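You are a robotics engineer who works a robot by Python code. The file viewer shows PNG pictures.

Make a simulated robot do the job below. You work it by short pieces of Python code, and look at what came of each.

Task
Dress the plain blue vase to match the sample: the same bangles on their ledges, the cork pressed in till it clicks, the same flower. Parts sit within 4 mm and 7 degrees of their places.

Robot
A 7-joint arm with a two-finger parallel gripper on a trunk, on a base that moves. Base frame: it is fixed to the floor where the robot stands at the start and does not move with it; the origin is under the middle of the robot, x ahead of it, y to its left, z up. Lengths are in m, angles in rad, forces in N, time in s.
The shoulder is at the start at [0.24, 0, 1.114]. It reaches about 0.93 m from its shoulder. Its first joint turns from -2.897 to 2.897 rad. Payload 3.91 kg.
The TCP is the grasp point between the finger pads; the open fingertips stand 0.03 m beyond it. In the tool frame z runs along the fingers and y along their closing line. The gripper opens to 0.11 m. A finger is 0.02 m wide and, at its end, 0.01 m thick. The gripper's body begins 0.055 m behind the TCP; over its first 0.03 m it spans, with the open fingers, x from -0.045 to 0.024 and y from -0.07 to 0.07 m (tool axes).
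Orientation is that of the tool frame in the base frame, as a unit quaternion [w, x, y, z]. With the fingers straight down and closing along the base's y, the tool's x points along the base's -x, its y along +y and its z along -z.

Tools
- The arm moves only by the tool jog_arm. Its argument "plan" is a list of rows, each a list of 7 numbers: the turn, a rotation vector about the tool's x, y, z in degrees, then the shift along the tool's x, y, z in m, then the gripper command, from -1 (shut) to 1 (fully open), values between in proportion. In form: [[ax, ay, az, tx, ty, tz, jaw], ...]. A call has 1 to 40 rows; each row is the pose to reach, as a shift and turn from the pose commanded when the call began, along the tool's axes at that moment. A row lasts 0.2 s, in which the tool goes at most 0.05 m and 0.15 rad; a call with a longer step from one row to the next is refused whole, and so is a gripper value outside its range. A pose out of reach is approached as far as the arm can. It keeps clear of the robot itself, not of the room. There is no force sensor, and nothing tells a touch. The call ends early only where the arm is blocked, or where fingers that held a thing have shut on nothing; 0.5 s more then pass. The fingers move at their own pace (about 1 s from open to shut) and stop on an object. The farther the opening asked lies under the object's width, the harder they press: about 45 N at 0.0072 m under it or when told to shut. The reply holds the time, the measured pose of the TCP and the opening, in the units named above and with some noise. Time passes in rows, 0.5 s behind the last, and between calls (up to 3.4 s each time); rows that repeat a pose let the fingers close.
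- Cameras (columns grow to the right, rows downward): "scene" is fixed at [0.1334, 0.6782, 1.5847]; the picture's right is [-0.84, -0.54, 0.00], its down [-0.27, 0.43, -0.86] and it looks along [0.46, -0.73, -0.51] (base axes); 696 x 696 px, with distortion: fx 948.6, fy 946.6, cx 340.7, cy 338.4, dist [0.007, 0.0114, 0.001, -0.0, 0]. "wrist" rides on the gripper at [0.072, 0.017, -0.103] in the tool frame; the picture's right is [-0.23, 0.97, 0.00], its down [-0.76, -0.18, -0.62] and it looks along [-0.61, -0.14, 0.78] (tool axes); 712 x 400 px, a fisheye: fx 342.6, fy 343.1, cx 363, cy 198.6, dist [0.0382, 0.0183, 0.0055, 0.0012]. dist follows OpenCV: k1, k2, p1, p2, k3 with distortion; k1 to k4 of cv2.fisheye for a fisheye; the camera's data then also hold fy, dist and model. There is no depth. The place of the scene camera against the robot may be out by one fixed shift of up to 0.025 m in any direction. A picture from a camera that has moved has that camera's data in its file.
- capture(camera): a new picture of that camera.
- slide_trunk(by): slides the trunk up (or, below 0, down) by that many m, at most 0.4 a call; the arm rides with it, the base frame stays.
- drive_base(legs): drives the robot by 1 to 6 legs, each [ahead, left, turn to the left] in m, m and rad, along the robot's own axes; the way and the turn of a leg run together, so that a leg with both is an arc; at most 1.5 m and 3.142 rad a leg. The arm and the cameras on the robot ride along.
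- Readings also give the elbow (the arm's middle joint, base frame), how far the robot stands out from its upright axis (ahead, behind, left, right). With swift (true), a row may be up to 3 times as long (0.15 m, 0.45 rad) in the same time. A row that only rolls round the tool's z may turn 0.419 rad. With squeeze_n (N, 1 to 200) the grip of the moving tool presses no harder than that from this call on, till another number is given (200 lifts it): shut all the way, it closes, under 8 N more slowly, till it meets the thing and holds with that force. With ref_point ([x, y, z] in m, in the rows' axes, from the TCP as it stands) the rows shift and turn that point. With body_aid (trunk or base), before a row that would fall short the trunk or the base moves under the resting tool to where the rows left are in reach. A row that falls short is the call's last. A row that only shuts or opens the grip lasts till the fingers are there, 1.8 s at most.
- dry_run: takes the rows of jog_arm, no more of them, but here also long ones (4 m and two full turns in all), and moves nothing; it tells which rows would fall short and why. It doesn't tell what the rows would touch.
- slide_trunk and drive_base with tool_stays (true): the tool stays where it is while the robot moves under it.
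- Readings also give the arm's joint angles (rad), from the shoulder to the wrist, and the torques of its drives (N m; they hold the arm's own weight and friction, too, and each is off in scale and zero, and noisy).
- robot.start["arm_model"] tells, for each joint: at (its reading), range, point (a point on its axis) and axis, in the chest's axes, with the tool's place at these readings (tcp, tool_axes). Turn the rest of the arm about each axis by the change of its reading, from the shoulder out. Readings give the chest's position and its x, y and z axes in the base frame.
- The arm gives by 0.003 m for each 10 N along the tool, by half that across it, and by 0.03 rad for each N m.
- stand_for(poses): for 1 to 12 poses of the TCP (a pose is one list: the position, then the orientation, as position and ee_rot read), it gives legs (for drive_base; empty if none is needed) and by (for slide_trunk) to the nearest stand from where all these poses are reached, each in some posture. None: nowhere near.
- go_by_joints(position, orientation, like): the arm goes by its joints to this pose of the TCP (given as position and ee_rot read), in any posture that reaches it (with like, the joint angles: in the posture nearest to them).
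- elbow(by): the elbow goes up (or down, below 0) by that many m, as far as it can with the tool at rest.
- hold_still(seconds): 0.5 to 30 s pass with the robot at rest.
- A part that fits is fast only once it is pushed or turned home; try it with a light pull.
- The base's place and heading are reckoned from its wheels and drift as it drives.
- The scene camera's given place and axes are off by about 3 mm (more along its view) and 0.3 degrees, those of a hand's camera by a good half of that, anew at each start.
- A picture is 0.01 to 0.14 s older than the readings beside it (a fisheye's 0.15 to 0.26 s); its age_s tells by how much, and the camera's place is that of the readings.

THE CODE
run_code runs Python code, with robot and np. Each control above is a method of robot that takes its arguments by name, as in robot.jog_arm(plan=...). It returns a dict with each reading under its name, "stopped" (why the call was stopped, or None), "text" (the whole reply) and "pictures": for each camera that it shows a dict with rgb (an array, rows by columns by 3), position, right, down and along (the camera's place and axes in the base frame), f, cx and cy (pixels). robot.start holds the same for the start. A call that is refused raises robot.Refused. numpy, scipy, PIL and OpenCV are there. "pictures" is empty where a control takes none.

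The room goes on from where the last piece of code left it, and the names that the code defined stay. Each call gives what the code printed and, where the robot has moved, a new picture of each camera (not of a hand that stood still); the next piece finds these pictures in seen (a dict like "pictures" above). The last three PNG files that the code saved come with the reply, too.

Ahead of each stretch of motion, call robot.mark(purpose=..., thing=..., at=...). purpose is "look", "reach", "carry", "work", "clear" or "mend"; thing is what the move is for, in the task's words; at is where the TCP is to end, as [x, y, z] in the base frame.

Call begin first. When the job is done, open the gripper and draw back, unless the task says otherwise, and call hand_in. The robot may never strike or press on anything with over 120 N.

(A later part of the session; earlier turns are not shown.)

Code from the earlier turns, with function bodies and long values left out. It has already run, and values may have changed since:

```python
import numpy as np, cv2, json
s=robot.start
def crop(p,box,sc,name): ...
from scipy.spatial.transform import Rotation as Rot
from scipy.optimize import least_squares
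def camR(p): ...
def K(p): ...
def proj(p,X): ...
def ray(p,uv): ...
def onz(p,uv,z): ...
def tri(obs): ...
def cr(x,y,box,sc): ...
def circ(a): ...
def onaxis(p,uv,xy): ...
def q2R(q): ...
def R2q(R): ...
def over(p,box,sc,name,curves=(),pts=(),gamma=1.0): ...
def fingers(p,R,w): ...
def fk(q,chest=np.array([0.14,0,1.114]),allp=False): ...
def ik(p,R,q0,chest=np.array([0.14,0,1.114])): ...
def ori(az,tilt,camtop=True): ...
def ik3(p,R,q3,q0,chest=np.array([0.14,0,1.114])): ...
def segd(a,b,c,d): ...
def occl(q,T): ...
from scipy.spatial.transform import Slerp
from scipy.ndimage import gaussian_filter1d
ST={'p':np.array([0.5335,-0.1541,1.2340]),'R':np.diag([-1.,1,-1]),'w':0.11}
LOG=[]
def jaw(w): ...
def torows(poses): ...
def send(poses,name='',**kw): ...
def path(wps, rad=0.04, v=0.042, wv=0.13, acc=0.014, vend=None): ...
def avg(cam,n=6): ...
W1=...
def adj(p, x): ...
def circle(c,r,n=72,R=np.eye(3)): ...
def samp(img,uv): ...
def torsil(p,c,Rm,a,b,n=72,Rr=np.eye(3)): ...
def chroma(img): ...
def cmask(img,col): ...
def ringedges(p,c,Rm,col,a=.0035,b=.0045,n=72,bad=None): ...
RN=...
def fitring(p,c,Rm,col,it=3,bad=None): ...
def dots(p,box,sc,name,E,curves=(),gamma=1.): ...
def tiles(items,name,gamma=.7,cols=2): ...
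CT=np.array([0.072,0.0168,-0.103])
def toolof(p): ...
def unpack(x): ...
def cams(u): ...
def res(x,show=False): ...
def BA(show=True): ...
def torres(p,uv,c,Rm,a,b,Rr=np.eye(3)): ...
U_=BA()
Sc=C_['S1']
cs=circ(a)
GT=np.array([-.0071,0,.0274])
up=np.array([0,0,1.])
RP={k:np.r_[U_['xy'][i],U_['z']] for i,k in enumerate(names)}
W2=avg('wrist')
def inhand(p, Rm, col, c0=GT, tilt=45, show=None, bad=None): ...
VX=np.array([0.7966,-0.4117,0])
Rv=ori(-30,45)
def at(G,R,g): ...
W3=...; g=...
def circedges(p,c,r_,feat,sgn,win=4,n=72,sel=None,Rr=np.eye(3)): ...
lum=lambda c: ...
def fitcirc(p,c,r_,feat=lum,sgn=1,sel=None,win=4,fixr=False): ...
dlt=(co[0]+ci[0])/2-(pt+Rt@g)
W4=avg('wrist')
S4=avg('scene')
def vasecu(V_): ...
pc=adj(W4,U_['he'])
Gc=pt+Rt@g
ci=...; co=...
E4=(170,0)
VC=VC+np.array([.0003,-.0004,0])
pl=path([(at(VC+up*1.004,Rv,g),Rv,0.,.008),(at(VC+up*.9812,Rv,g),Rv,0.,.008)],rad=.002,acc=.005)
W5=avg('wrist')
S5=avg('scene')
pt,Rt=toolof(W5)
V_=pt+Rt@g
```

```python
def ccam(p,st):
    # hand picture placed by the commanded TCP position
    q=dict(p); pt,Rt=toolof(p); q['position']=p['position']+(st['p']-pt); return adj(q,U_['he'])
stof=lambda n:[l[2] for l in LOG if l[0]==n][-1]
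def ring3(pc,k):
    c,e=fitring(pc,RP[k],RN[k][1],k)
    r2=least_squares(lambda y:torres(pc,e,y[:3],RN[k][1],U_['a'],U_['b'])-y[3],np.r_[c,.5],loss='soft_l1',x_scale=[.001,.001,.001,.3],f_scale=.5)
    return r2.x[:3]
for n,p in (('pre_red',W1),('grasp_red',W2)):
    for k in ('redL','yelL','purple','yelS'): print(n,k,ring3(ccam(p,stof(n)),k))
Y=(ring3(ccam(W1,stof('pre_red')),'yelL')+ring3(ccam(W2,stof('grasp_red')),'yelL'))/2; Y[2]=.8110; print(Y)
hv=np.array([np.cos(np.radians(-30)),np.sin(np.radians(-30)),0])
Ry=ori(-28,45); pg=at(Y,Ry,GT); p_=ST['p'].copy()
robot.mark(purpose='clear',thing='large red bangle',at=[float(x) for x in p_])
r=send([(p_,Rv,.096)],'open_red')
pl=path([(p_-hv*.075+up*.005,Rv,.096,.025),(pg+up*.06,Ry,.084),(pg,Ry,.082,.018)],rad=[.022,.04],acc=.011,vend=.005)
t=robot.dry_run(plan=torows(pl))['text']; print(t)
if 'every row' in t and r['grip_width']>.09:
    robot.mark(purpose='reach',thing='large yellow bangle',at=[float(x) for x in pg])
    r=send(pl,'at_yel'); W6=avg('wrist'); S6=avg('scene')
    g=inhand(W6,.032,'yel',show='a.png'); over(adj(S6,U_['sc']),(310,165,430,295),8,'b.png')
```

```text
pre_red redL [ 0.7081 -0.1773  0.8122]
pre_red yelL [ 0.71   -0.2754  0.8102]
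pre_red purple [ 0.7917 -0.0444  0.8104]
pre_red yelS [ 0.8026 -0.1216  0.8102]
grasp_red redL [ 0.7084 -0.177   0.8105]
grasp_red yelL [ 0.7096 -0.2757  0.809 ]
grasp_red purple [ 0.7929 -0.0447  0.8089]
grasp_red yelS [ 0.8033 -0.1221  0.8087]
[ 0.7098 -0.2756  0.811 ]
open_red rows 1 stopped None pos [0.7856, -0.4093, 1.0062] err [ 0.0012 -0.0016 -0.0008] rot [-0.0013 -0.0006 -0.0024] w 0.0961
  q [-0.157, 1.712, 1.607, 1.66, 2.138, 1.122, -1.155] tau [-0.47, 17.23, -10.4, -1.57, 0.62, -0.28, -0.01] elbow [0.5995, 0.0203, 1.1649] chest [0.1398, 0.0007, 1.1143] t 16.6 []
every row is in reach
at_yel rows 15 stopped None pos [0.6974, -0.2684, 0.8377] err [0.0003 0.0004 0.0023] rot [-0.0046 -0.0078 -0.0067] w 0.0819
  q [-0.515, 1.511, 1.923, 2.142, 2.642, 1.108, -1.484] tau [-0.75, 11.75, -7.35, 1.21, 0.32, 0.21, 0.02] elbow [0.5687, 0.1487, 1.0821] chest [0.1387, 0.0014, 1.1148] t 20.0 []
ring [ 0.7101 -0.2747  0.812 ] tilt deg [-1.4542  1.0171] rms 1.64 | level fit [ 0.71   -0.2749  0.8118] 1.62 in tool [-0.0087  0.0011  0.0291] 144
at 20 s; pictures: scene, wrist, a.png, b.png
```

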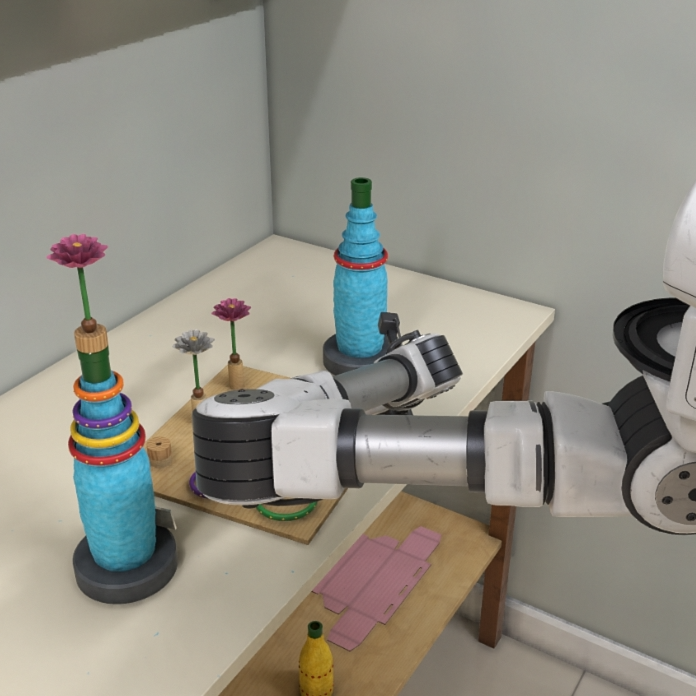

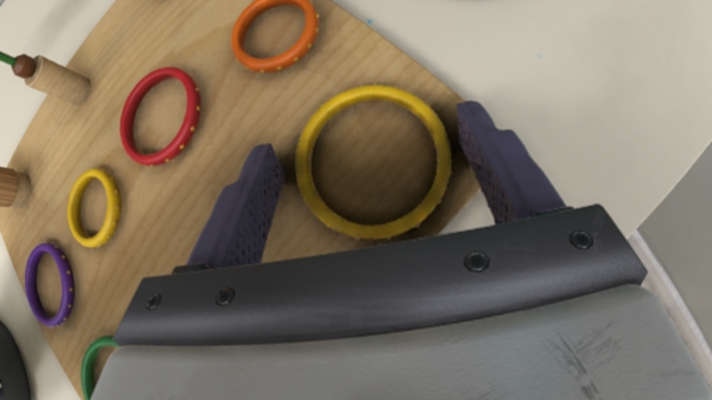

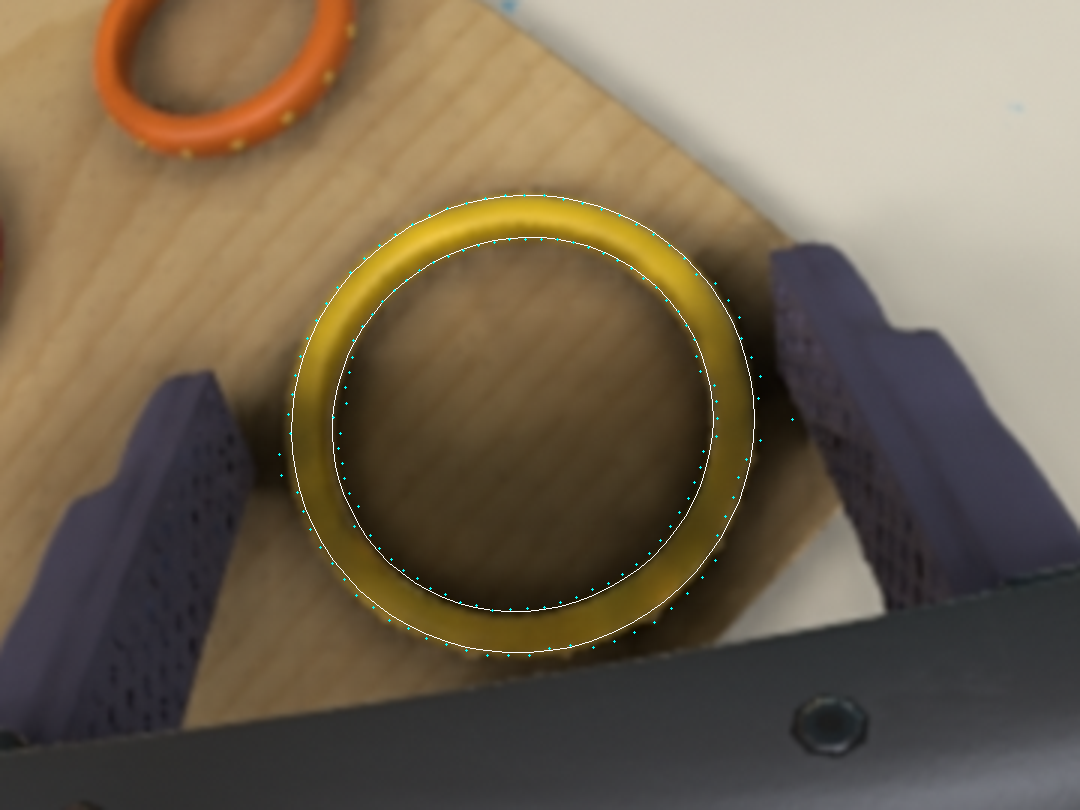

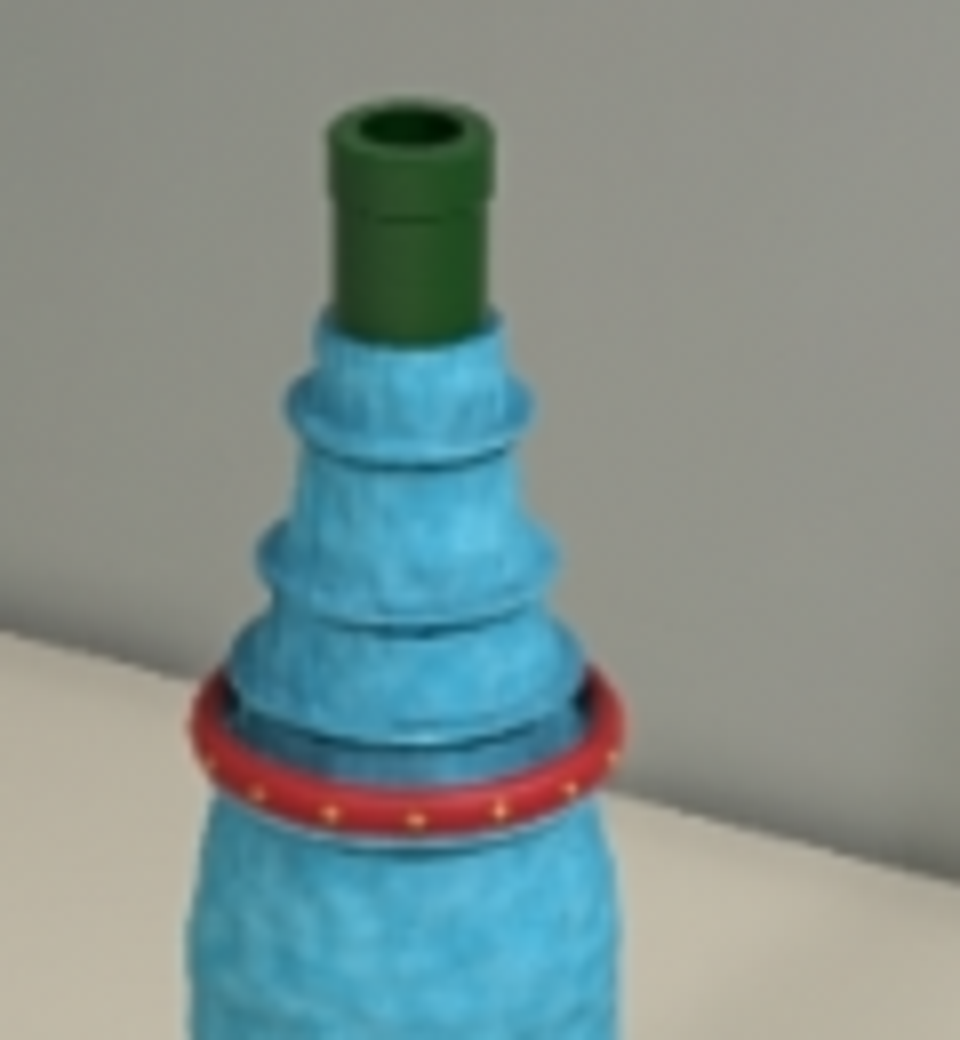

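```python
def greg(q):
    p,R,P,Ax=fk(np.array(q),allp=True)
    ms=[(P[3],3),(P[4],4),(P[5],4),(p-R[:,2]*.1,7)]
    return np.array([[np.cross(c-P[j],up*9.81)@Ax[j] if j<n else 0 for c,n in ms] for j in range(7)])
def jac(q,gt=GT):
    p,R,P,Ax=fk(np.array(q),allp=True); return np.cross(Ax,p+R@gt-P)
rof=lambda n:[l[1] for l in LOG if l[0]==n][-1]
FREE=['pre_red','over_vase_red','red_mid','open_red']
def gfit():
    rs=[s]+[rof(n) for n in FREE]
    A_=np.vstack([np.c_[greg(x['joint angles']),np.eye(7)] for x in rs]+[np.c_[np.zeros((7,4)),np.eye(7)*.7]]); b=np.r_[np.concatenate([x['joint torques'] for x in rs]),np.zeros(7)]
    return np.linalg.lstsq(A_,b,rcond=None)[0]
GM=gfit(); print(GM)
def force(x,gt=GT):
    d=np.array(x['joint torques'])-np.c_[greg(x['joint angles']),np.eye(7)]@GM
    return -np.linalg.lstsq(jac(x['joint angles'],gt),d,rcond=None)[0],d
for n,x,st in LOG:
    F,d=force(x); pf,Rf=fk(np.array(x['joint angles']),np.array(x['chest position'])); print(n,F.round(1),d.round(2),pf-st['p'],Rot.from_matrix(Rf@st['R'].T).as_rotvec(),x['chest axes'][2])
tiles([(W6,(245,135,305,195),10),(W6,(430,95,490,155),10)],'a.png',gamma=.55)
```

```text
[ 1.8151  1.1191  0.634   1.0771 -0.3279 -0.0662 -0.7905 -0.3605  0.0015
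  0.0037 -0.0185]
pre_red [-0.2  0.3 -0.7] [ 0.35  0.37 -0.38 -0.06 -0.07  0.12 -0.04] [-0.0007 -0.0008 -0.0012] [0.0011 0.0011 0.0008] [0.0, -0.0001, 1.0]
grasp_red [ 2.2 -0.7  2.7] [ 0.15 -0.65  1.98  0.53 -0.71 -0.14  0.03] [-0.0002  0.0006  0.0016] [-0.0038 -0.0078  0.0002] [-0.0003, 0.0, 1.0]
over_vase_red [-0.7  0.2  0.3] [-0.25 -0.36 -0.05 -0.14  0.1  -0.09 -0.05] [-0.0012 -0.0003 -0.0004] [ 0.0001 -0.0001 -0.0029] [0.0, 0.0, 1.0]
red_mid [ 0.6 -0.9  0.4] [-0.44 -0.38  0.27  0.28 -0.02 -0.04  0.04] [ 0.0002  0.0015 -0.0005] [-0.0002  0.0001  0.0005] [0.0, 0.0, 1.0]
red_down [-0.5  1.2  1.9] [ 0.55 -0.78  0.74  0.04 -0.22  0.03 -0.11] [-0.0005 -0.0005 -0.0003] [-0.0013  0.0015 -0.0019] [-0.0001, 0.0, 1.0]
open_red [ 0.1 -0.2 -0.4] [-0.14  0.08 -0.24 -0.07 -0.03  0.03  0.01] [-0.0002  0.0001 -0.0007] [-0.0014 -0.0003 -0.0031] [0.0, 0.0, 1.0]
at_yel [ 1.1 -0.9  3.6] [-0.42 -1.69  1.87  0.2  -0.39  0.28  0.04] [-0.0019  0.0013  0.0008] [-0.0043 -0.0054 -0.0063] [-0.0004, 0.0001, 1.0]
at 20 s; pictures: a.png
```

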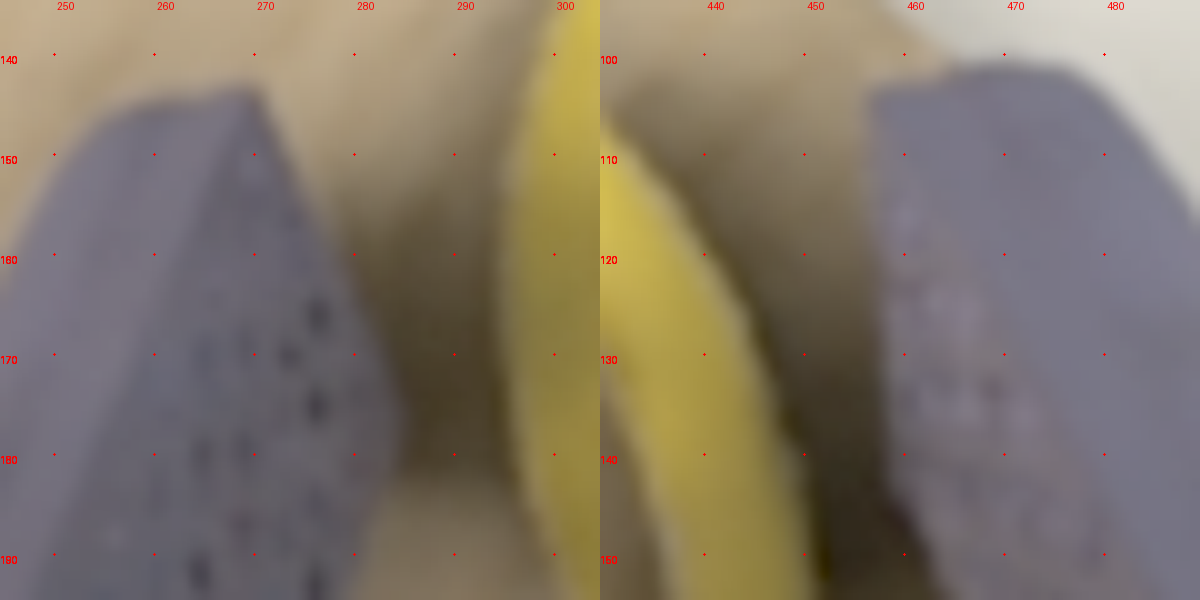

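```python
r=send([(pg,Ry,0.)],'grasp_yel'); W7=avg('wrist'); g7=inhand(W7,.032,'yel')
g=np.array([-.0084,-.0003,.0283])
def carry(Rg,zstop,via,name,thing,zend):
    Rm_=Slerp([0,1],Rot.from_matrix([Rg,Rv]))(.75).as_matrix()
    wp=[(ST['p']+up*.07,Rg,0.,.03),(at(via,Rm_,g),Rm_,0.),(at(VC+up*1.14,Rv,g),Rv,0.,.03),(at(VC+up*zstop,Rv,g),Rv,0.,.018)]
    pl=path(wp,rad=[.035,.06,.02],acc=.012)
    t=robot.dry_run(plan=torows(pl))['text']; print(t)
    if 'every row' in t:
        robot.mark(purpose='carry',thing=thing,at=[float(x) for x in at(VC+up*zend,Rv,g)])
        return send(pl,name)
def mouth(W,Rm,zrel):
    pc=adj(W,U_['he']); pt,Rt=toolof(W); Gc=pt+Rt@g
    for dz in (-.001,0,.001):
        co=fitcirc(pc,Gc+up*(zrel+dz),.0148,win=8,sel=lambda d,u:d@(Rt[:,2]*1.4-Rt[:,1]*.5)>-.003); ci=fitcirc(pc,co[0],.0095,lambda c:c[...,1],1,win=5)
        print(co[0]-Gc,np.round(co[1:3],5),ci[0]-Gc,np.round(ci[1:3],5))
    V_=Gc+up*(zrel-1.0995)
    over(pc,(220,0,480,260),4,'a.png',vasecu(V_)[:3]+list(torsil(pc,Gc,Rm,.003,.0045)),gamma=.7)
if .066<r['grip_width']<.072:
    r=carry(Ry,1.028,[.735,-.325,1.135],'yel_mid','large yellow bangle',1.001); W8=avg('wrist'); print(force(r)[0]); mouth(W8,.032,1.0987-1.028)
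```

```text
grasp_yel rows 1 stopped None pos [0.697, -0.2685, 0.8378] err [-0.0001  0.0003  0.0024] rot [-0.0036 -0.0053 -0.0021] w 0.069
  q [-0.515, 1.511, 1.92, 2.142, 2.639, 1.114, -1.484] tau [-0.52, 11.98, -6.77, 1.42, 0.0, 0.12, -0.15] elbow [0.5702, 0.15, 1.0803] chest [0.1388, 0.0014, 1.1146] t 21.5 []
ring [ 0.7097 -0.2737  0.8102] tilt deg [-2.7888 -0.9194] rms 1.6 | level fit [ 0.7097 -0.274   0.8106] 1.63 in tool [-0.0089 -0.0002  0.0301] 144
every row is in reach
yel_mid rows 22 stopped None pos [0.7845, -0.408, 1.0525] err [ 0.0002 -0.0003 -0.0015] rot [-0.0043 -0.0018 -0.0012] w 0.069
  q [-0.161, 1.758, 1.534, 1.644, 2.066, 1.169, -1.103] tau [-0.38, 17.1, -10.25, -1.62, 0.63, -0.41, -0.04] elbow [0.5954, 0.0215, 1.1816] chest [0.14, -0.0007, 1.1148] t 26.2 []
[ 0.4817 -0.3411 -0.3215]
[-0.0009 -0.0001  0.0697] [0.0147 0.    ] [-0.0003 -0.0001  0.0697] [0.0095 0.    ]
[-0.0014 -0.      0.0707] [0.0145 0.    ] [-0.0008 -0.0001  0.0707] [0.0093 0.    ]
[-0.0019  0.      0.0717] [0.0143 0.    ] [-0.0012 -0.      0.0717] [0.0092 0.    ]
at 26 s; pictures: scene, wrist, a.png
```

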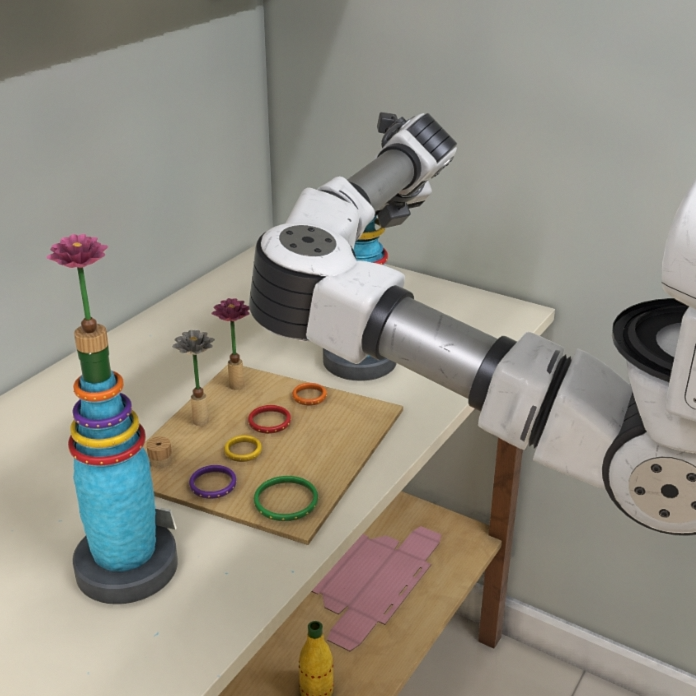

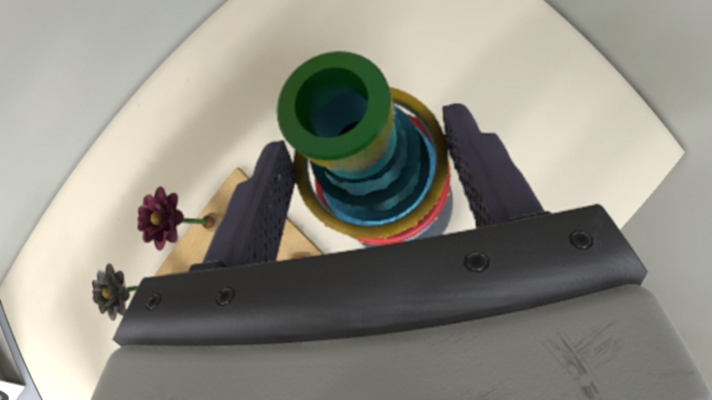

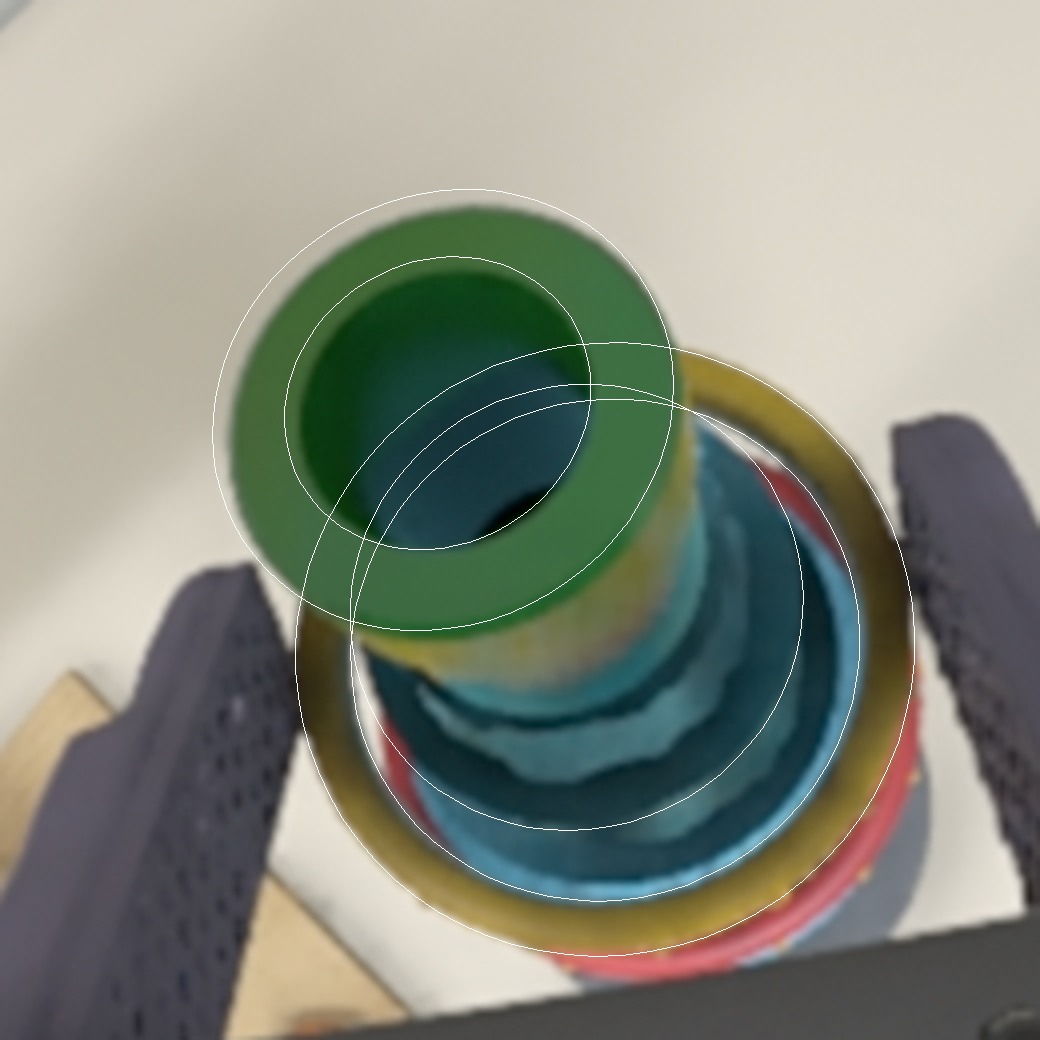

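```python
VY=VC+np.array([-.0002,0,0])
pl=path([(at(VY+up*1.0005,Rv,g),Rv,0.,.008)],acc=.005)
r=send(pl,'yel_down'); print(force(r)[0]); W9=avg('wrist'); S9=avg('scene')
pt,Rt=toolof(W9)
over(adj(W9,U_['he']),(220,0,480,260),3,'a.png',list(torsil(adj(W9,U_['he']),pt+Rt@g,.032,.003,.0045)),gamma=.7)
over(adj(S9,U_['sc']),(310,165,430,295),6,'b.png')
for n,p in (('at_yel',W6),('grasp_yel',W7)):
    for k in ('orange','redS'): print(n,k,ring3(ccam(p,stof(n)),k),ring3(adj(p,U_['he']),k))
```

```text
yel_down rows 5 stopped None pos [0.7843, -0.4085, 1.0261] err [ 0.0002 -0.0008 -0.0004] rot [-0.0043 -0.0018 -0.0012] w 0.069
  q [-0.161, 1.723, 1.567, 1.658, 2.115, 1.15, -1.133] tau [-0.06, 16.8, -9.81, -1.28, 0.7, -0.41, 0.01] elbow [0.6015, 0.0194, 1.1688] chest [0.1399, -0.0007, 1.1148] t 27.5 []
[0.1637 0.3648 0.6619]
at_yel orange [ 0.8017 -0.2799  0.8084] [ 0.8021 -0.2781  0.8113]
at_yel redS [ 0.8131 -0.1969  0.8089] [ 0.8135 -0.1951  0.8119]
grasp_yel orange [ 0.802  -0.2798  0.8083] [ 0.8012 -0.2779  0.8109]
grasp_yel redS [ 0.8137 -0.1967  0.8082] [ 0.8129 -0.1948  0.8109]
at 28 s; pictures: scene, wrist, a.png, b.png
```

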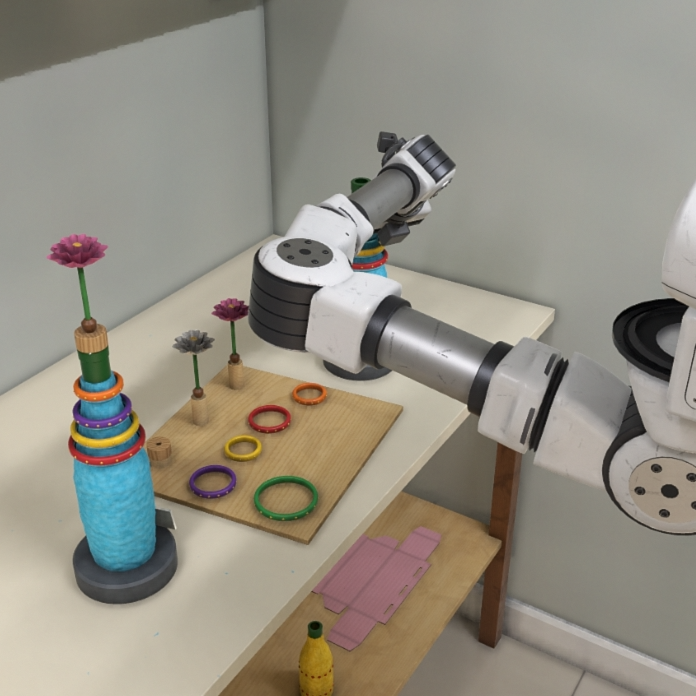

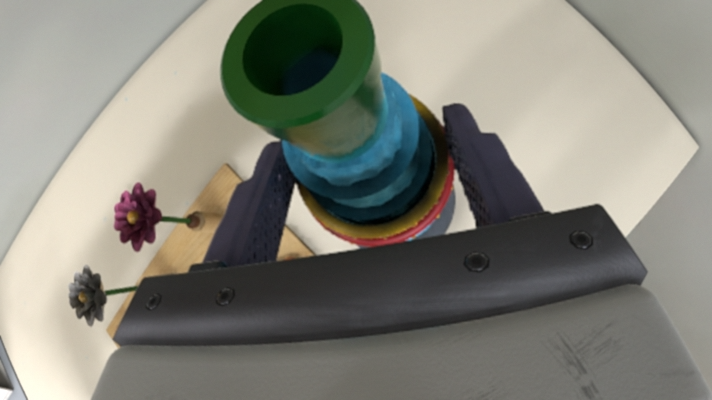

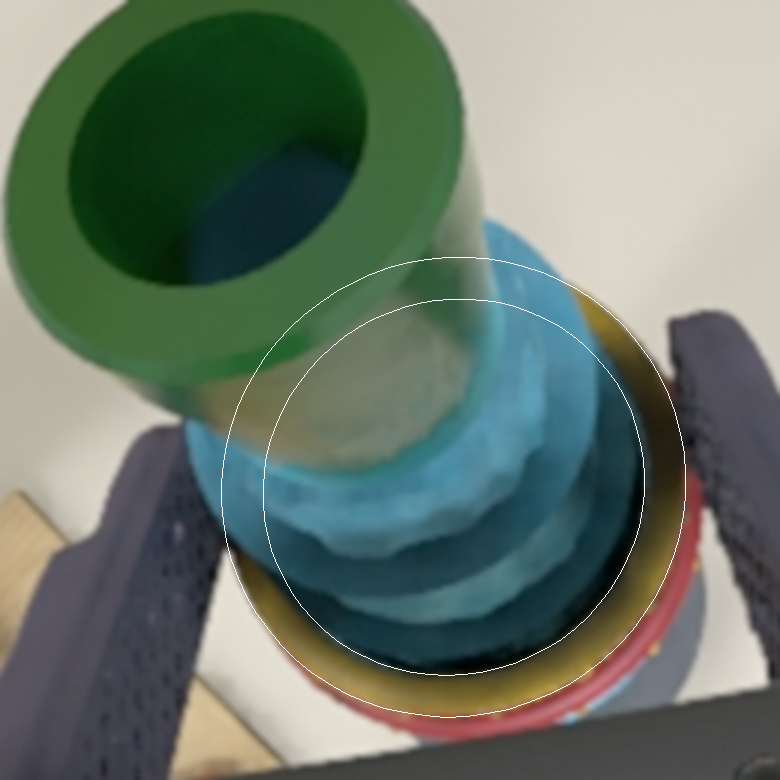

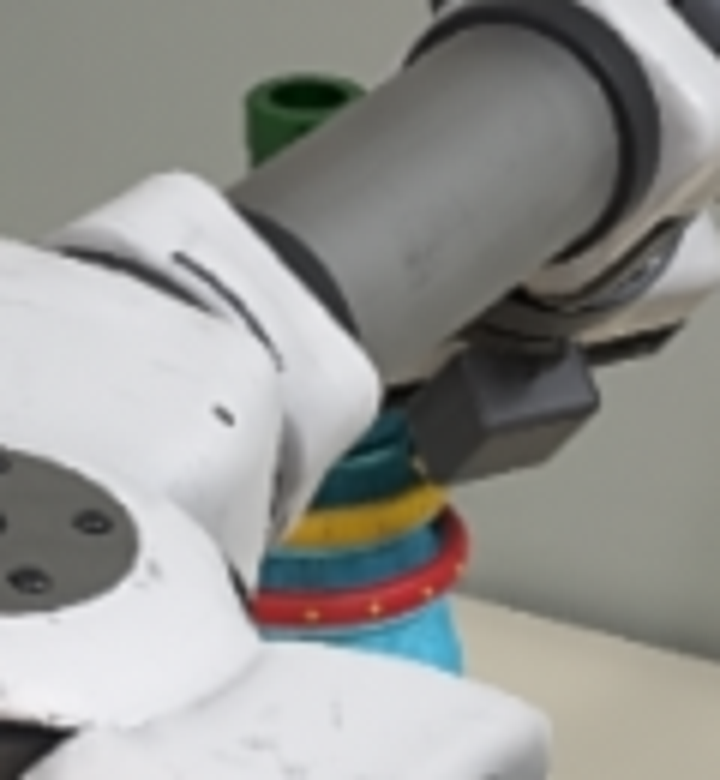

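```python
def nextring(prev,thing,G,az,wopen,wgr,name,back=.07):
    global pg,Rg
    Rg=ori(az,45); pg=at(G,Rg,GT); p_=ST['p'].copy()
    robot.mark(purpose='clear',thing=prev,at=[float(x) for x in p_])
    r=send([(p_,Rv,wopen)],'open_'+prev)
    pl=path([(p_-hv*back+up*.005,Rv,wopen,.025),(pg+up*.06,Rg,wgr+.002),(pg,Rg,wgr,.018)],rad=[.022,.04],acc=.011,vend=.005)
    t=robot.dry_run(plan=torows(pl))['text']; print(t)
    if 'every row' in t and r['grip_width']>wopen-.004:
        robot.mark(purpose='reach',thing=thing,at=[float(x) for x in pg])
        return send(pl,name)
r=nextring('large yellow bangle','purple bangle',[.7922,-.0447,.8127],-10,.086,.071,'at_pur'); print(force(r)[0])
W10=avg('wrist'); S10=avg('scene')
g10=inhand(W10,.027,'pur',show='a.png'); over(adj(S10,U_['sc']),(310,165,430,295),6,'b.png')
```

```text
open_large yellow bangle rows 1 stopped None pos [0.7843, -0.4088, 1.0263] err [ 0.0002 -0.0011 -0.0002] rot [ 0.0029  0.0009 -0.0006] w 0.0858
  q [-0.157, 1.726, 1.567, 1.651, 2.107, 1.154, -1.124] tau [0.02, 17.5, -10.1, -1.32, 0.71, -0.27, -0.05] elbow [0.5962, 0.019, 1.1709] chest [0.1399, -0.0007, 1.1149] t 28.3 []
every row is in reach
at_pur rows 20 stopped None pos [0.7784, -0.0418, 0.8377] err [0.0003 0.0004 0.0006] rot [-0.0014 -0.0061 -0.0014] w 0.0728
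  q [-1.009, 1.485, 1.901, 2.107, 2.599, 0.979, -1.299] tau [-0.4, 12.67, -8.74, 0.95, 0.43, -0.1, -0.01] elbow [0.4598, 0.2837, 1.0743] chest [0.1399, -0.0007, 1.1168] t 32.7 []
[-0.2929  0.1641  1.923 ]
ring [ 0.791  -0.0446  0.8121] tilt deg [0.064  0.3543] rms 0.29 | level fit [ 0.791  -0.0446  0.812 ] 0.3 in tool [-0.0092  0.001   0.0276] 74
at 33 s; pictures: scene, wrist, a.png, b.png
```

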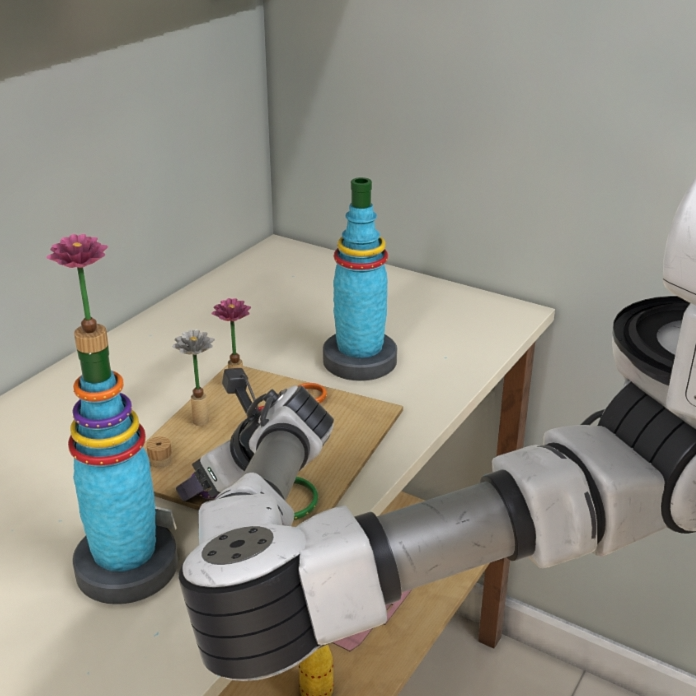

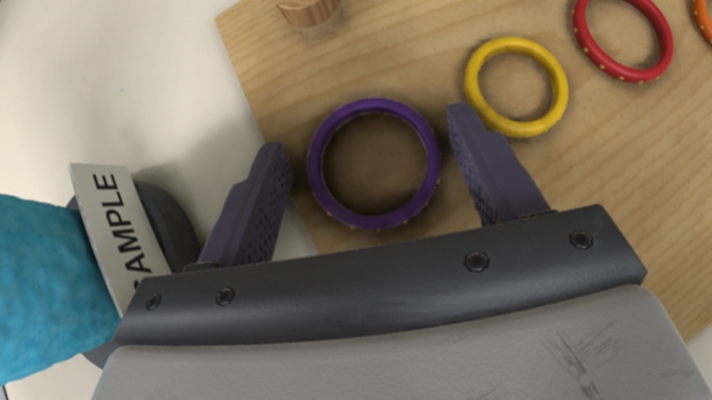

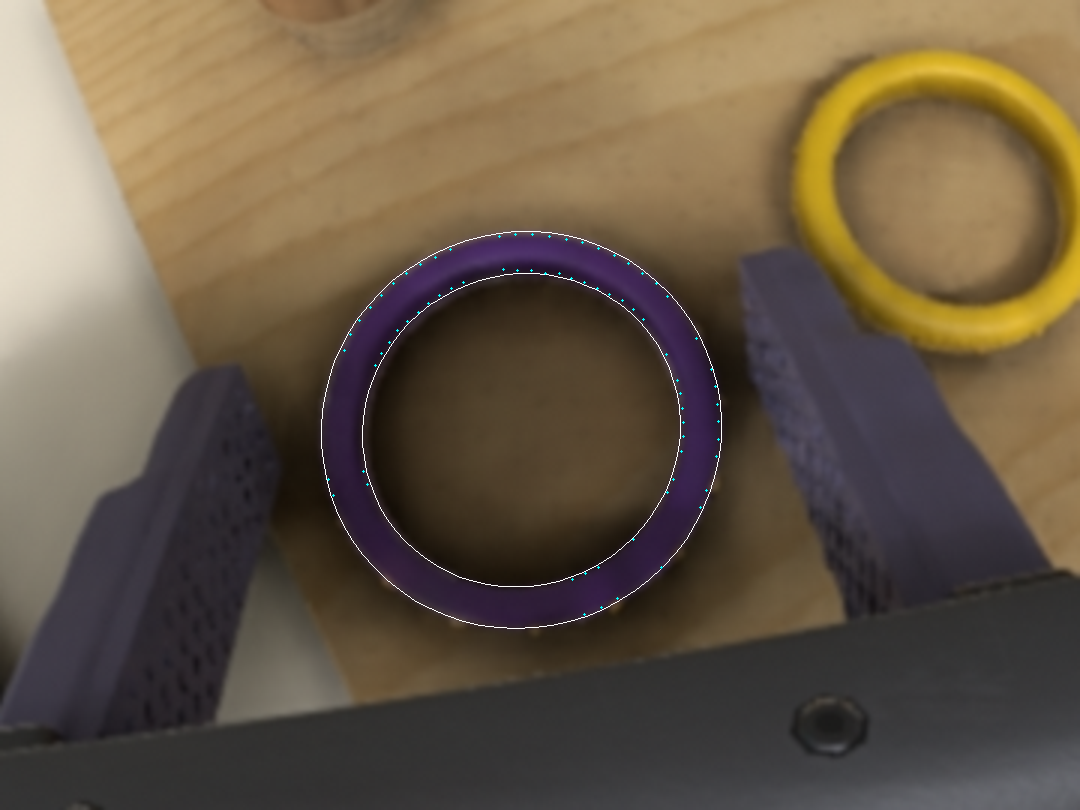

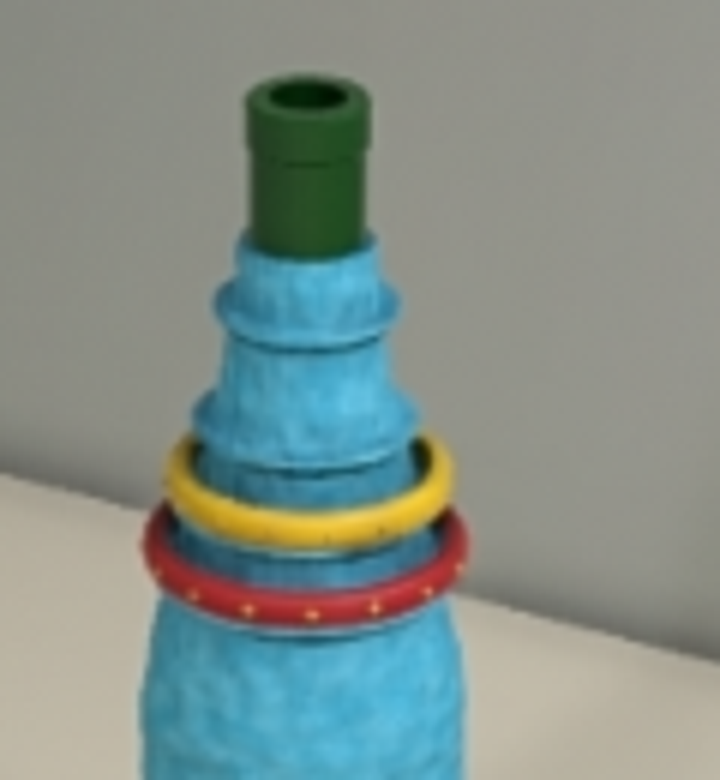

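```python
pg=pg+Rg@np.array([-.0008,.0008,-.0008])
r=send([(pg,Rg,0.),(pg,Rg,0.)],'grasp_pur'); W11=avg('wrist'); g11=inhand(W11,.027,'pur')
if .056<r['grip_width']<.062 and np.linalg.norm(g11-g)<.003:
    r=carry(Rg,1.058,[.765,-.24,1.135],'pur_mid','purple bangle',1.021); W12=avg('wrist'); print(force(r)[0]); mouth(W12,.027,1.0982-1.058)
```

```text
grasp_pur rows 2 stopped None pos [0.7756, -0.044, 0.8354] err [-0.0012 -0.0012 -0.0017] rot [-0.0011 -0.0035 -0.0013] w 0.0586
  q [-1.011, 1.482, 1.901, 2.11, 2.601, 0.984, -1.297] tau [-0.77, 12.85, -7.37, 2.08, 0.12, 0.02, -0.07] elbow [0.4566, 0.2841, 1.0751] chest [0.1398, -0.0007, 1.1167] t 34.5 []
ring [ 0.7915 -0.0433  0.8135] tilt deg [-0.6855 -0.1351] rms 0.37 | level fit [ 0.7916 -0.0434  0.8134] 0.38 in tool [-0.0073 -0.0002  0.0282] 88
every row is in reach
pur_mid rows 24 stopped None pos [0.7838, -0.4067, 1.0833] err [-0.0005  0.001  -0.0007] rot [-0.004  -0.0018  0.0032] w 0.0586
  q [-0.154, 1.789, 1.489, 1.616, 2.018, 1.203, -1.065] tau [-0.03, 17.67, -10.28, -2.22, 0.62, -0.42, 0.0] elbow [0.5915, 0.0196, 1.1973] chest [0.1389, -0.0016, 1.1138] t 39.7 []
[-0.324   0.5189 -0.8406]
[-0.0009 -0.0001  0.0392] [0.0164 0.0004] [ 0.0009 -0.0002  0.0392] [0.0097 0.0002]
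[-0.0016  0.0001  0.0402] [0.0166 0.0003] [ 0.0005 -0.0002  0.0402] [0.0096 0.0002]
[-0.0016 -0.0001  0.0412] [0.0161 0.0003] [ 0.0002 -0.0001  0.0412] [0.0095 0.0002]
at 40 s; pictures: scene, wrist, a.png
```

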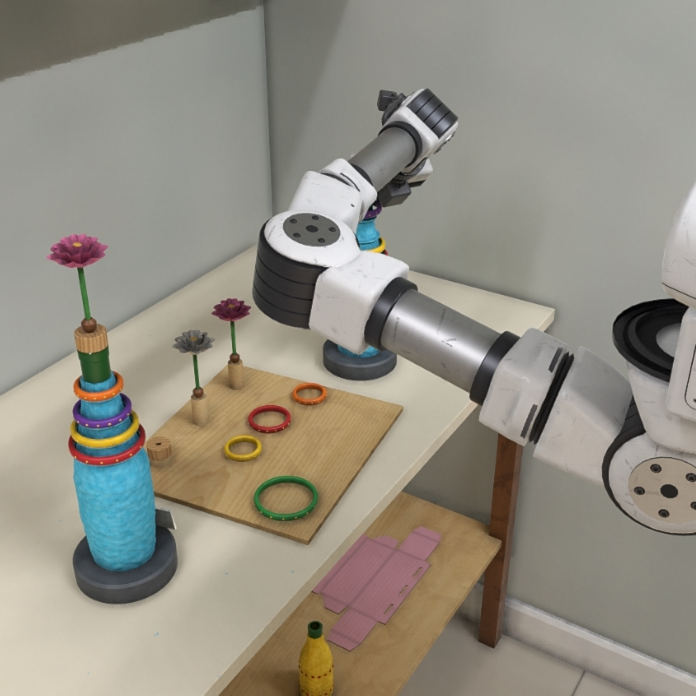

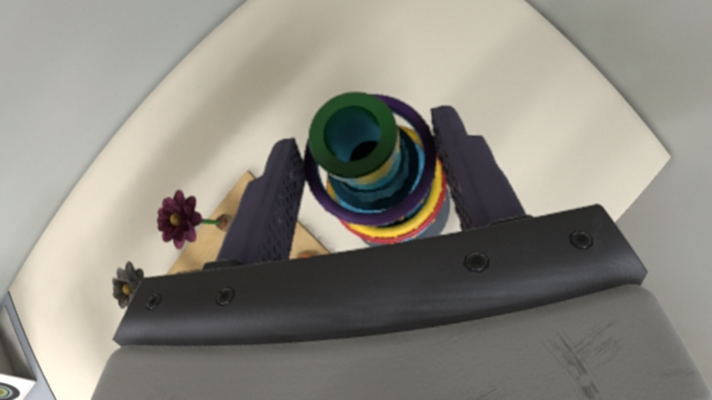

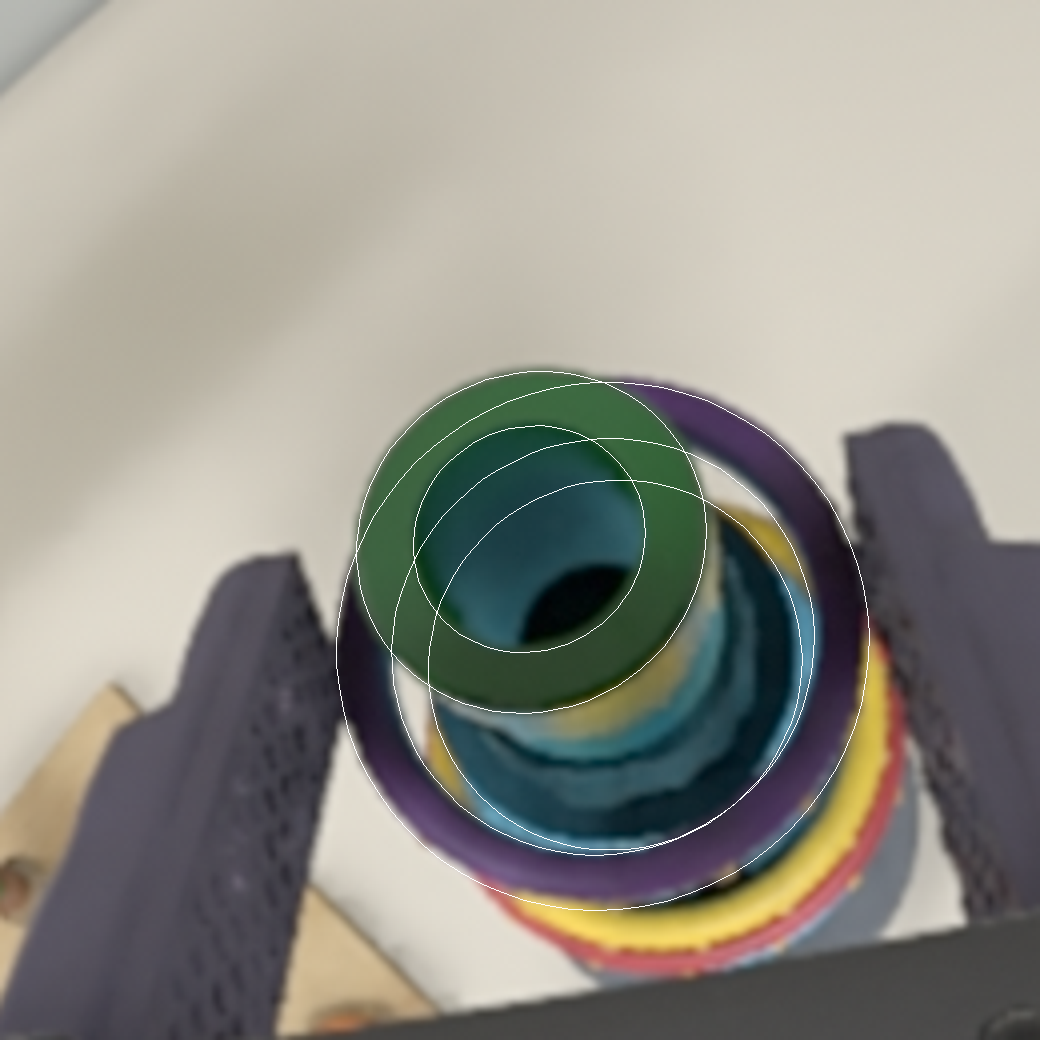

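```python
gp=np.array([-.0077,-.0003,.0286]); VP=VC+np.array([.0003,-.0001,0])
pl=path([(at(VP+up*1.054,Rv,gp),Rv,0.,.009),(at(VP+up*1.0208,Rv,gp),Rv,0.,.009)],rad=.002,acc=.005)
r=send(pl,'pur_down'); print(force(r)[0]); W13=avg('wrist'); S13=avg('scene')
pt,Rt=toolof(W13)
over(adj(W13,U_['he']),(220,0,480,260),3,'a.png',list(torsil(adj(W13,U_['he']),pt+Rt@gp,.027,.003,.0045)),gamma=.7)
over(adj(S13,U_['sc']),(310,165,430,295),6,'b.png')
```

```text
pur_down rows 6 stopped None pos [0.7845, -0.4077, 1.0464] err [ 0.0005 -0.0003 -0.0001] rot [-0.0046  0.0002  0.0004] w 0.0586
  q [-0.159, 1.742, 1.534, 1.648, 2.084, 1.175, -1.108] tau [-0.31, 15.9, -8.85, -1.59, 0.55, -0.48, -0.1] elbow [0.5937, 0.0199, 1.1775] chest [0.1388, -0.0016, 1.1139] t 41.3 []
[-0.8935  0.8331  2.6243]
at 41 s; pictures: scene, wrist, a.png, b.png
```

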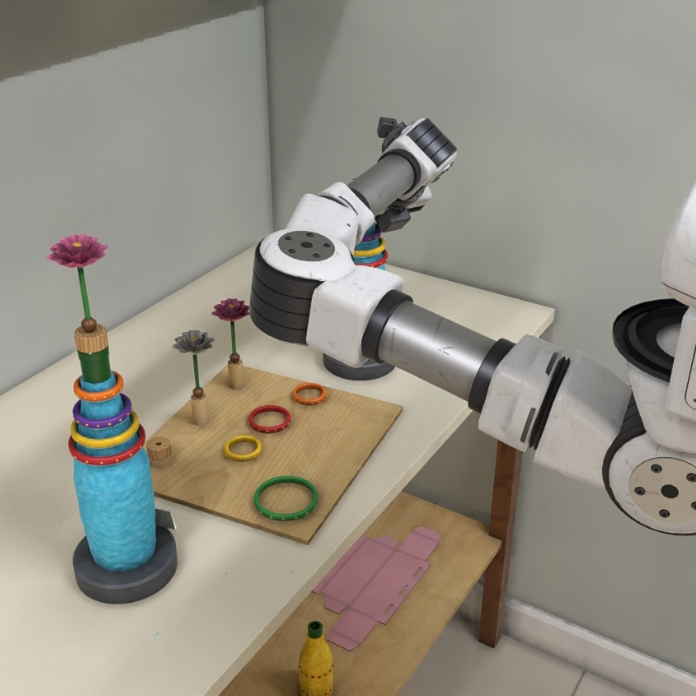

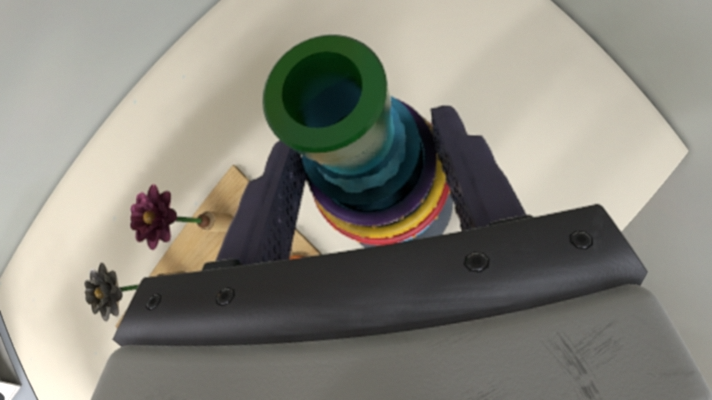

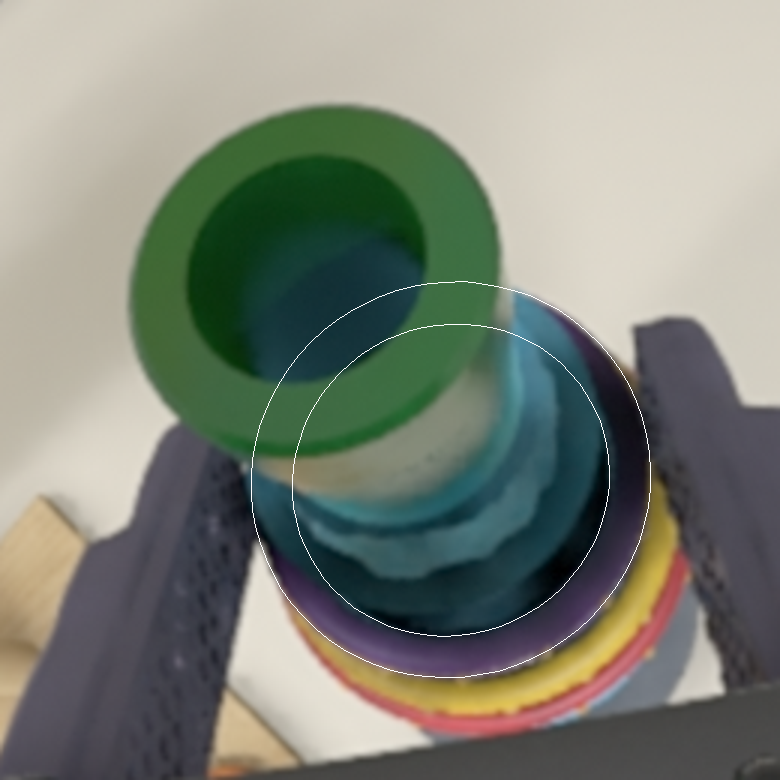

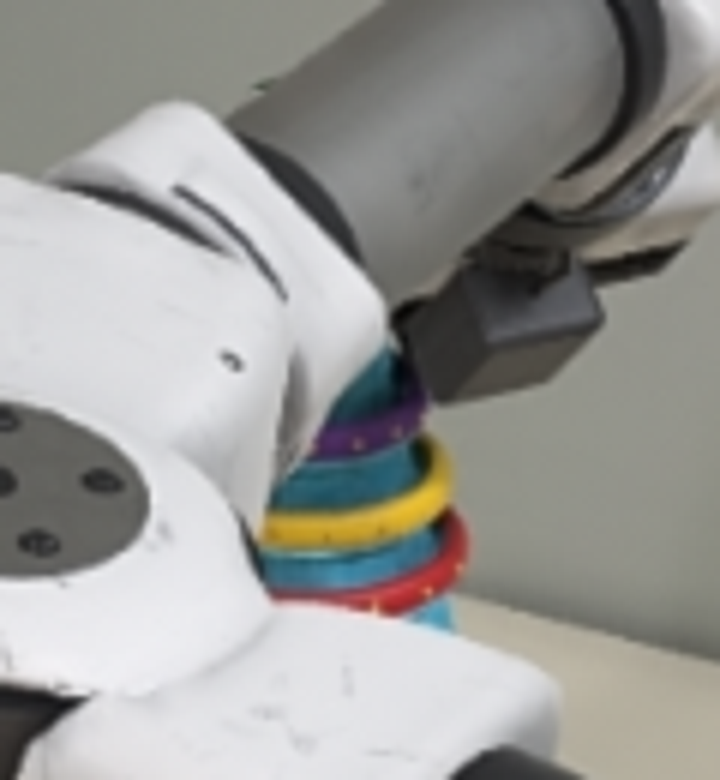

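```python
def handpts(w):
    P=[]
    for sg in (1,-1):
        for z in np.linspace(-.055,.03,10):
            for x in (-.01,.01):
                for y in (w/2,w/2+(.01 if z>.002 else .017)): P.append([x,sg*y,z])
    for y in np.linspace(-.07,.07,15):
        for x in (-.045,-.02,0,.024):
            for z in (-.055,-.075,-.1): P.append([x,y,z])
    for dx in (-.015,.025):
        for dy in (-.018,.018):
            for dz in (-.025,.012): P.append(CT+[dx,dy,dz])
    return np.array(P)
def cyl(P,c,r_,z0,z1):
    a=np.hypot(P[:,0]-c[0],P[:,1]-c[1])-r_; b=np.maximum(z0-P[:,2],P[:,2]-z1)
    return (np.hypot(np.maximum(a,0),np.maximum(b,0))+np.minimum(np.maximum(a,b),0)).min()
def vase(P,c,top): return min(cyl(P,c,*a) for a in ((.058,.8,.822),(.041,.82,.986),(.035,.98,1.006),(.03,1,1.026),(.025,1.02,1.056),(.016,1.05,top)))
def clear(pl,top=1.1,w0=None):
    o=[]
    for p,R,w in pl:
        P=p+handpts(w0 or w)@R.T
        o.append([vase(P,VC,top),min(vase(P,cs,1.13),cyl(P,cs,.03,1.18,1.22)),cyl(P,(.909,-.244),.03,.92,.95),cyl(P,(.895,-.144),.03,.92,.95),P[:,2].min()-.807])
    return dict(zip(('vase','sample','pink','grey','board'),np.min(o,0).round(3).tolist()))
Go=[.8014,-.2798,.8130]; R_=ori(-26,45); p2=at(Go,R_,GT)
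c_=clear(path([(ST['p']-hv*.08+up*.005,Rv,.076,.025),(p2+up*.06,R_,.064),(p2,R_,.062,.018)],rad=[.022,.04],acc=.011,vend=.005)[3:]); print(c_)
if c_['vase']>.01:
    r=nextring('purple bangle','orange bangle',Go,-26,.076,.062,'at_or',back=.08); print(force(r)[0])
    W14=avg('wrist'); S14=avg('scene')
    g14=inhand(W14,.022,'ora',show='a.png'); over(adj(S14,U_['sc']),(310,165,430,295),6,'b.png')
```

```text
{'vase': 0.017, 'sample': 0.239, 'pink': 0.059, 'grey': 0.081, 'board': 0.002}
open_purple bangle rows 1 stopped None pos [0.7844, -0.4077, 1.0461] err [ 0.0004 -0.0003 -0.0004] rot [-0.0003 -0.0009  0.0001] w 0.0757
  q [-0.157, 1.744, 1.536, 1.646, 2.082, 1.176, -1.105] tau [-0.57, 16.82, -9.58, -1.27, 0.79, -0.41, -0.08] elbow [0.5937, 0.0199, 1.1775] chest [0.1388, -0.0016, 1.1138] t 42.1 []
every row is in reach
at_or rows 16 stopped None pos [0.7886, -0.2738, 0.8379] err [ 0.0001 -0.0003  0.0005] rot [ 0.0005 -0.0013 -0.0069] w 0.0639
  q [-0.469, 1.464, 1.833, 1.862, 2.519, 0.997, -1.278] tau [-0.94, 14.71, -10.07, 1.31, 0.74, -0.2, 0.0] elbow [0.5748, 0.1311, 1.0656] chest [0.139, -0.0016, 1.1136] t 45.6 []
[ 2.0791 -1.4687 -0.8807]
ring [ 0.8019 -0.278   0.809 ] tilt deg [-3.8699  2.0471] rms 1.57 | level fit [ 0.8021 -0.2781  0.808 ] 1.58 in tool [-0.0116 -0.0007  0.0313] 144
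at 46 s; pictures: scene, wrist, a.png, b.png
```

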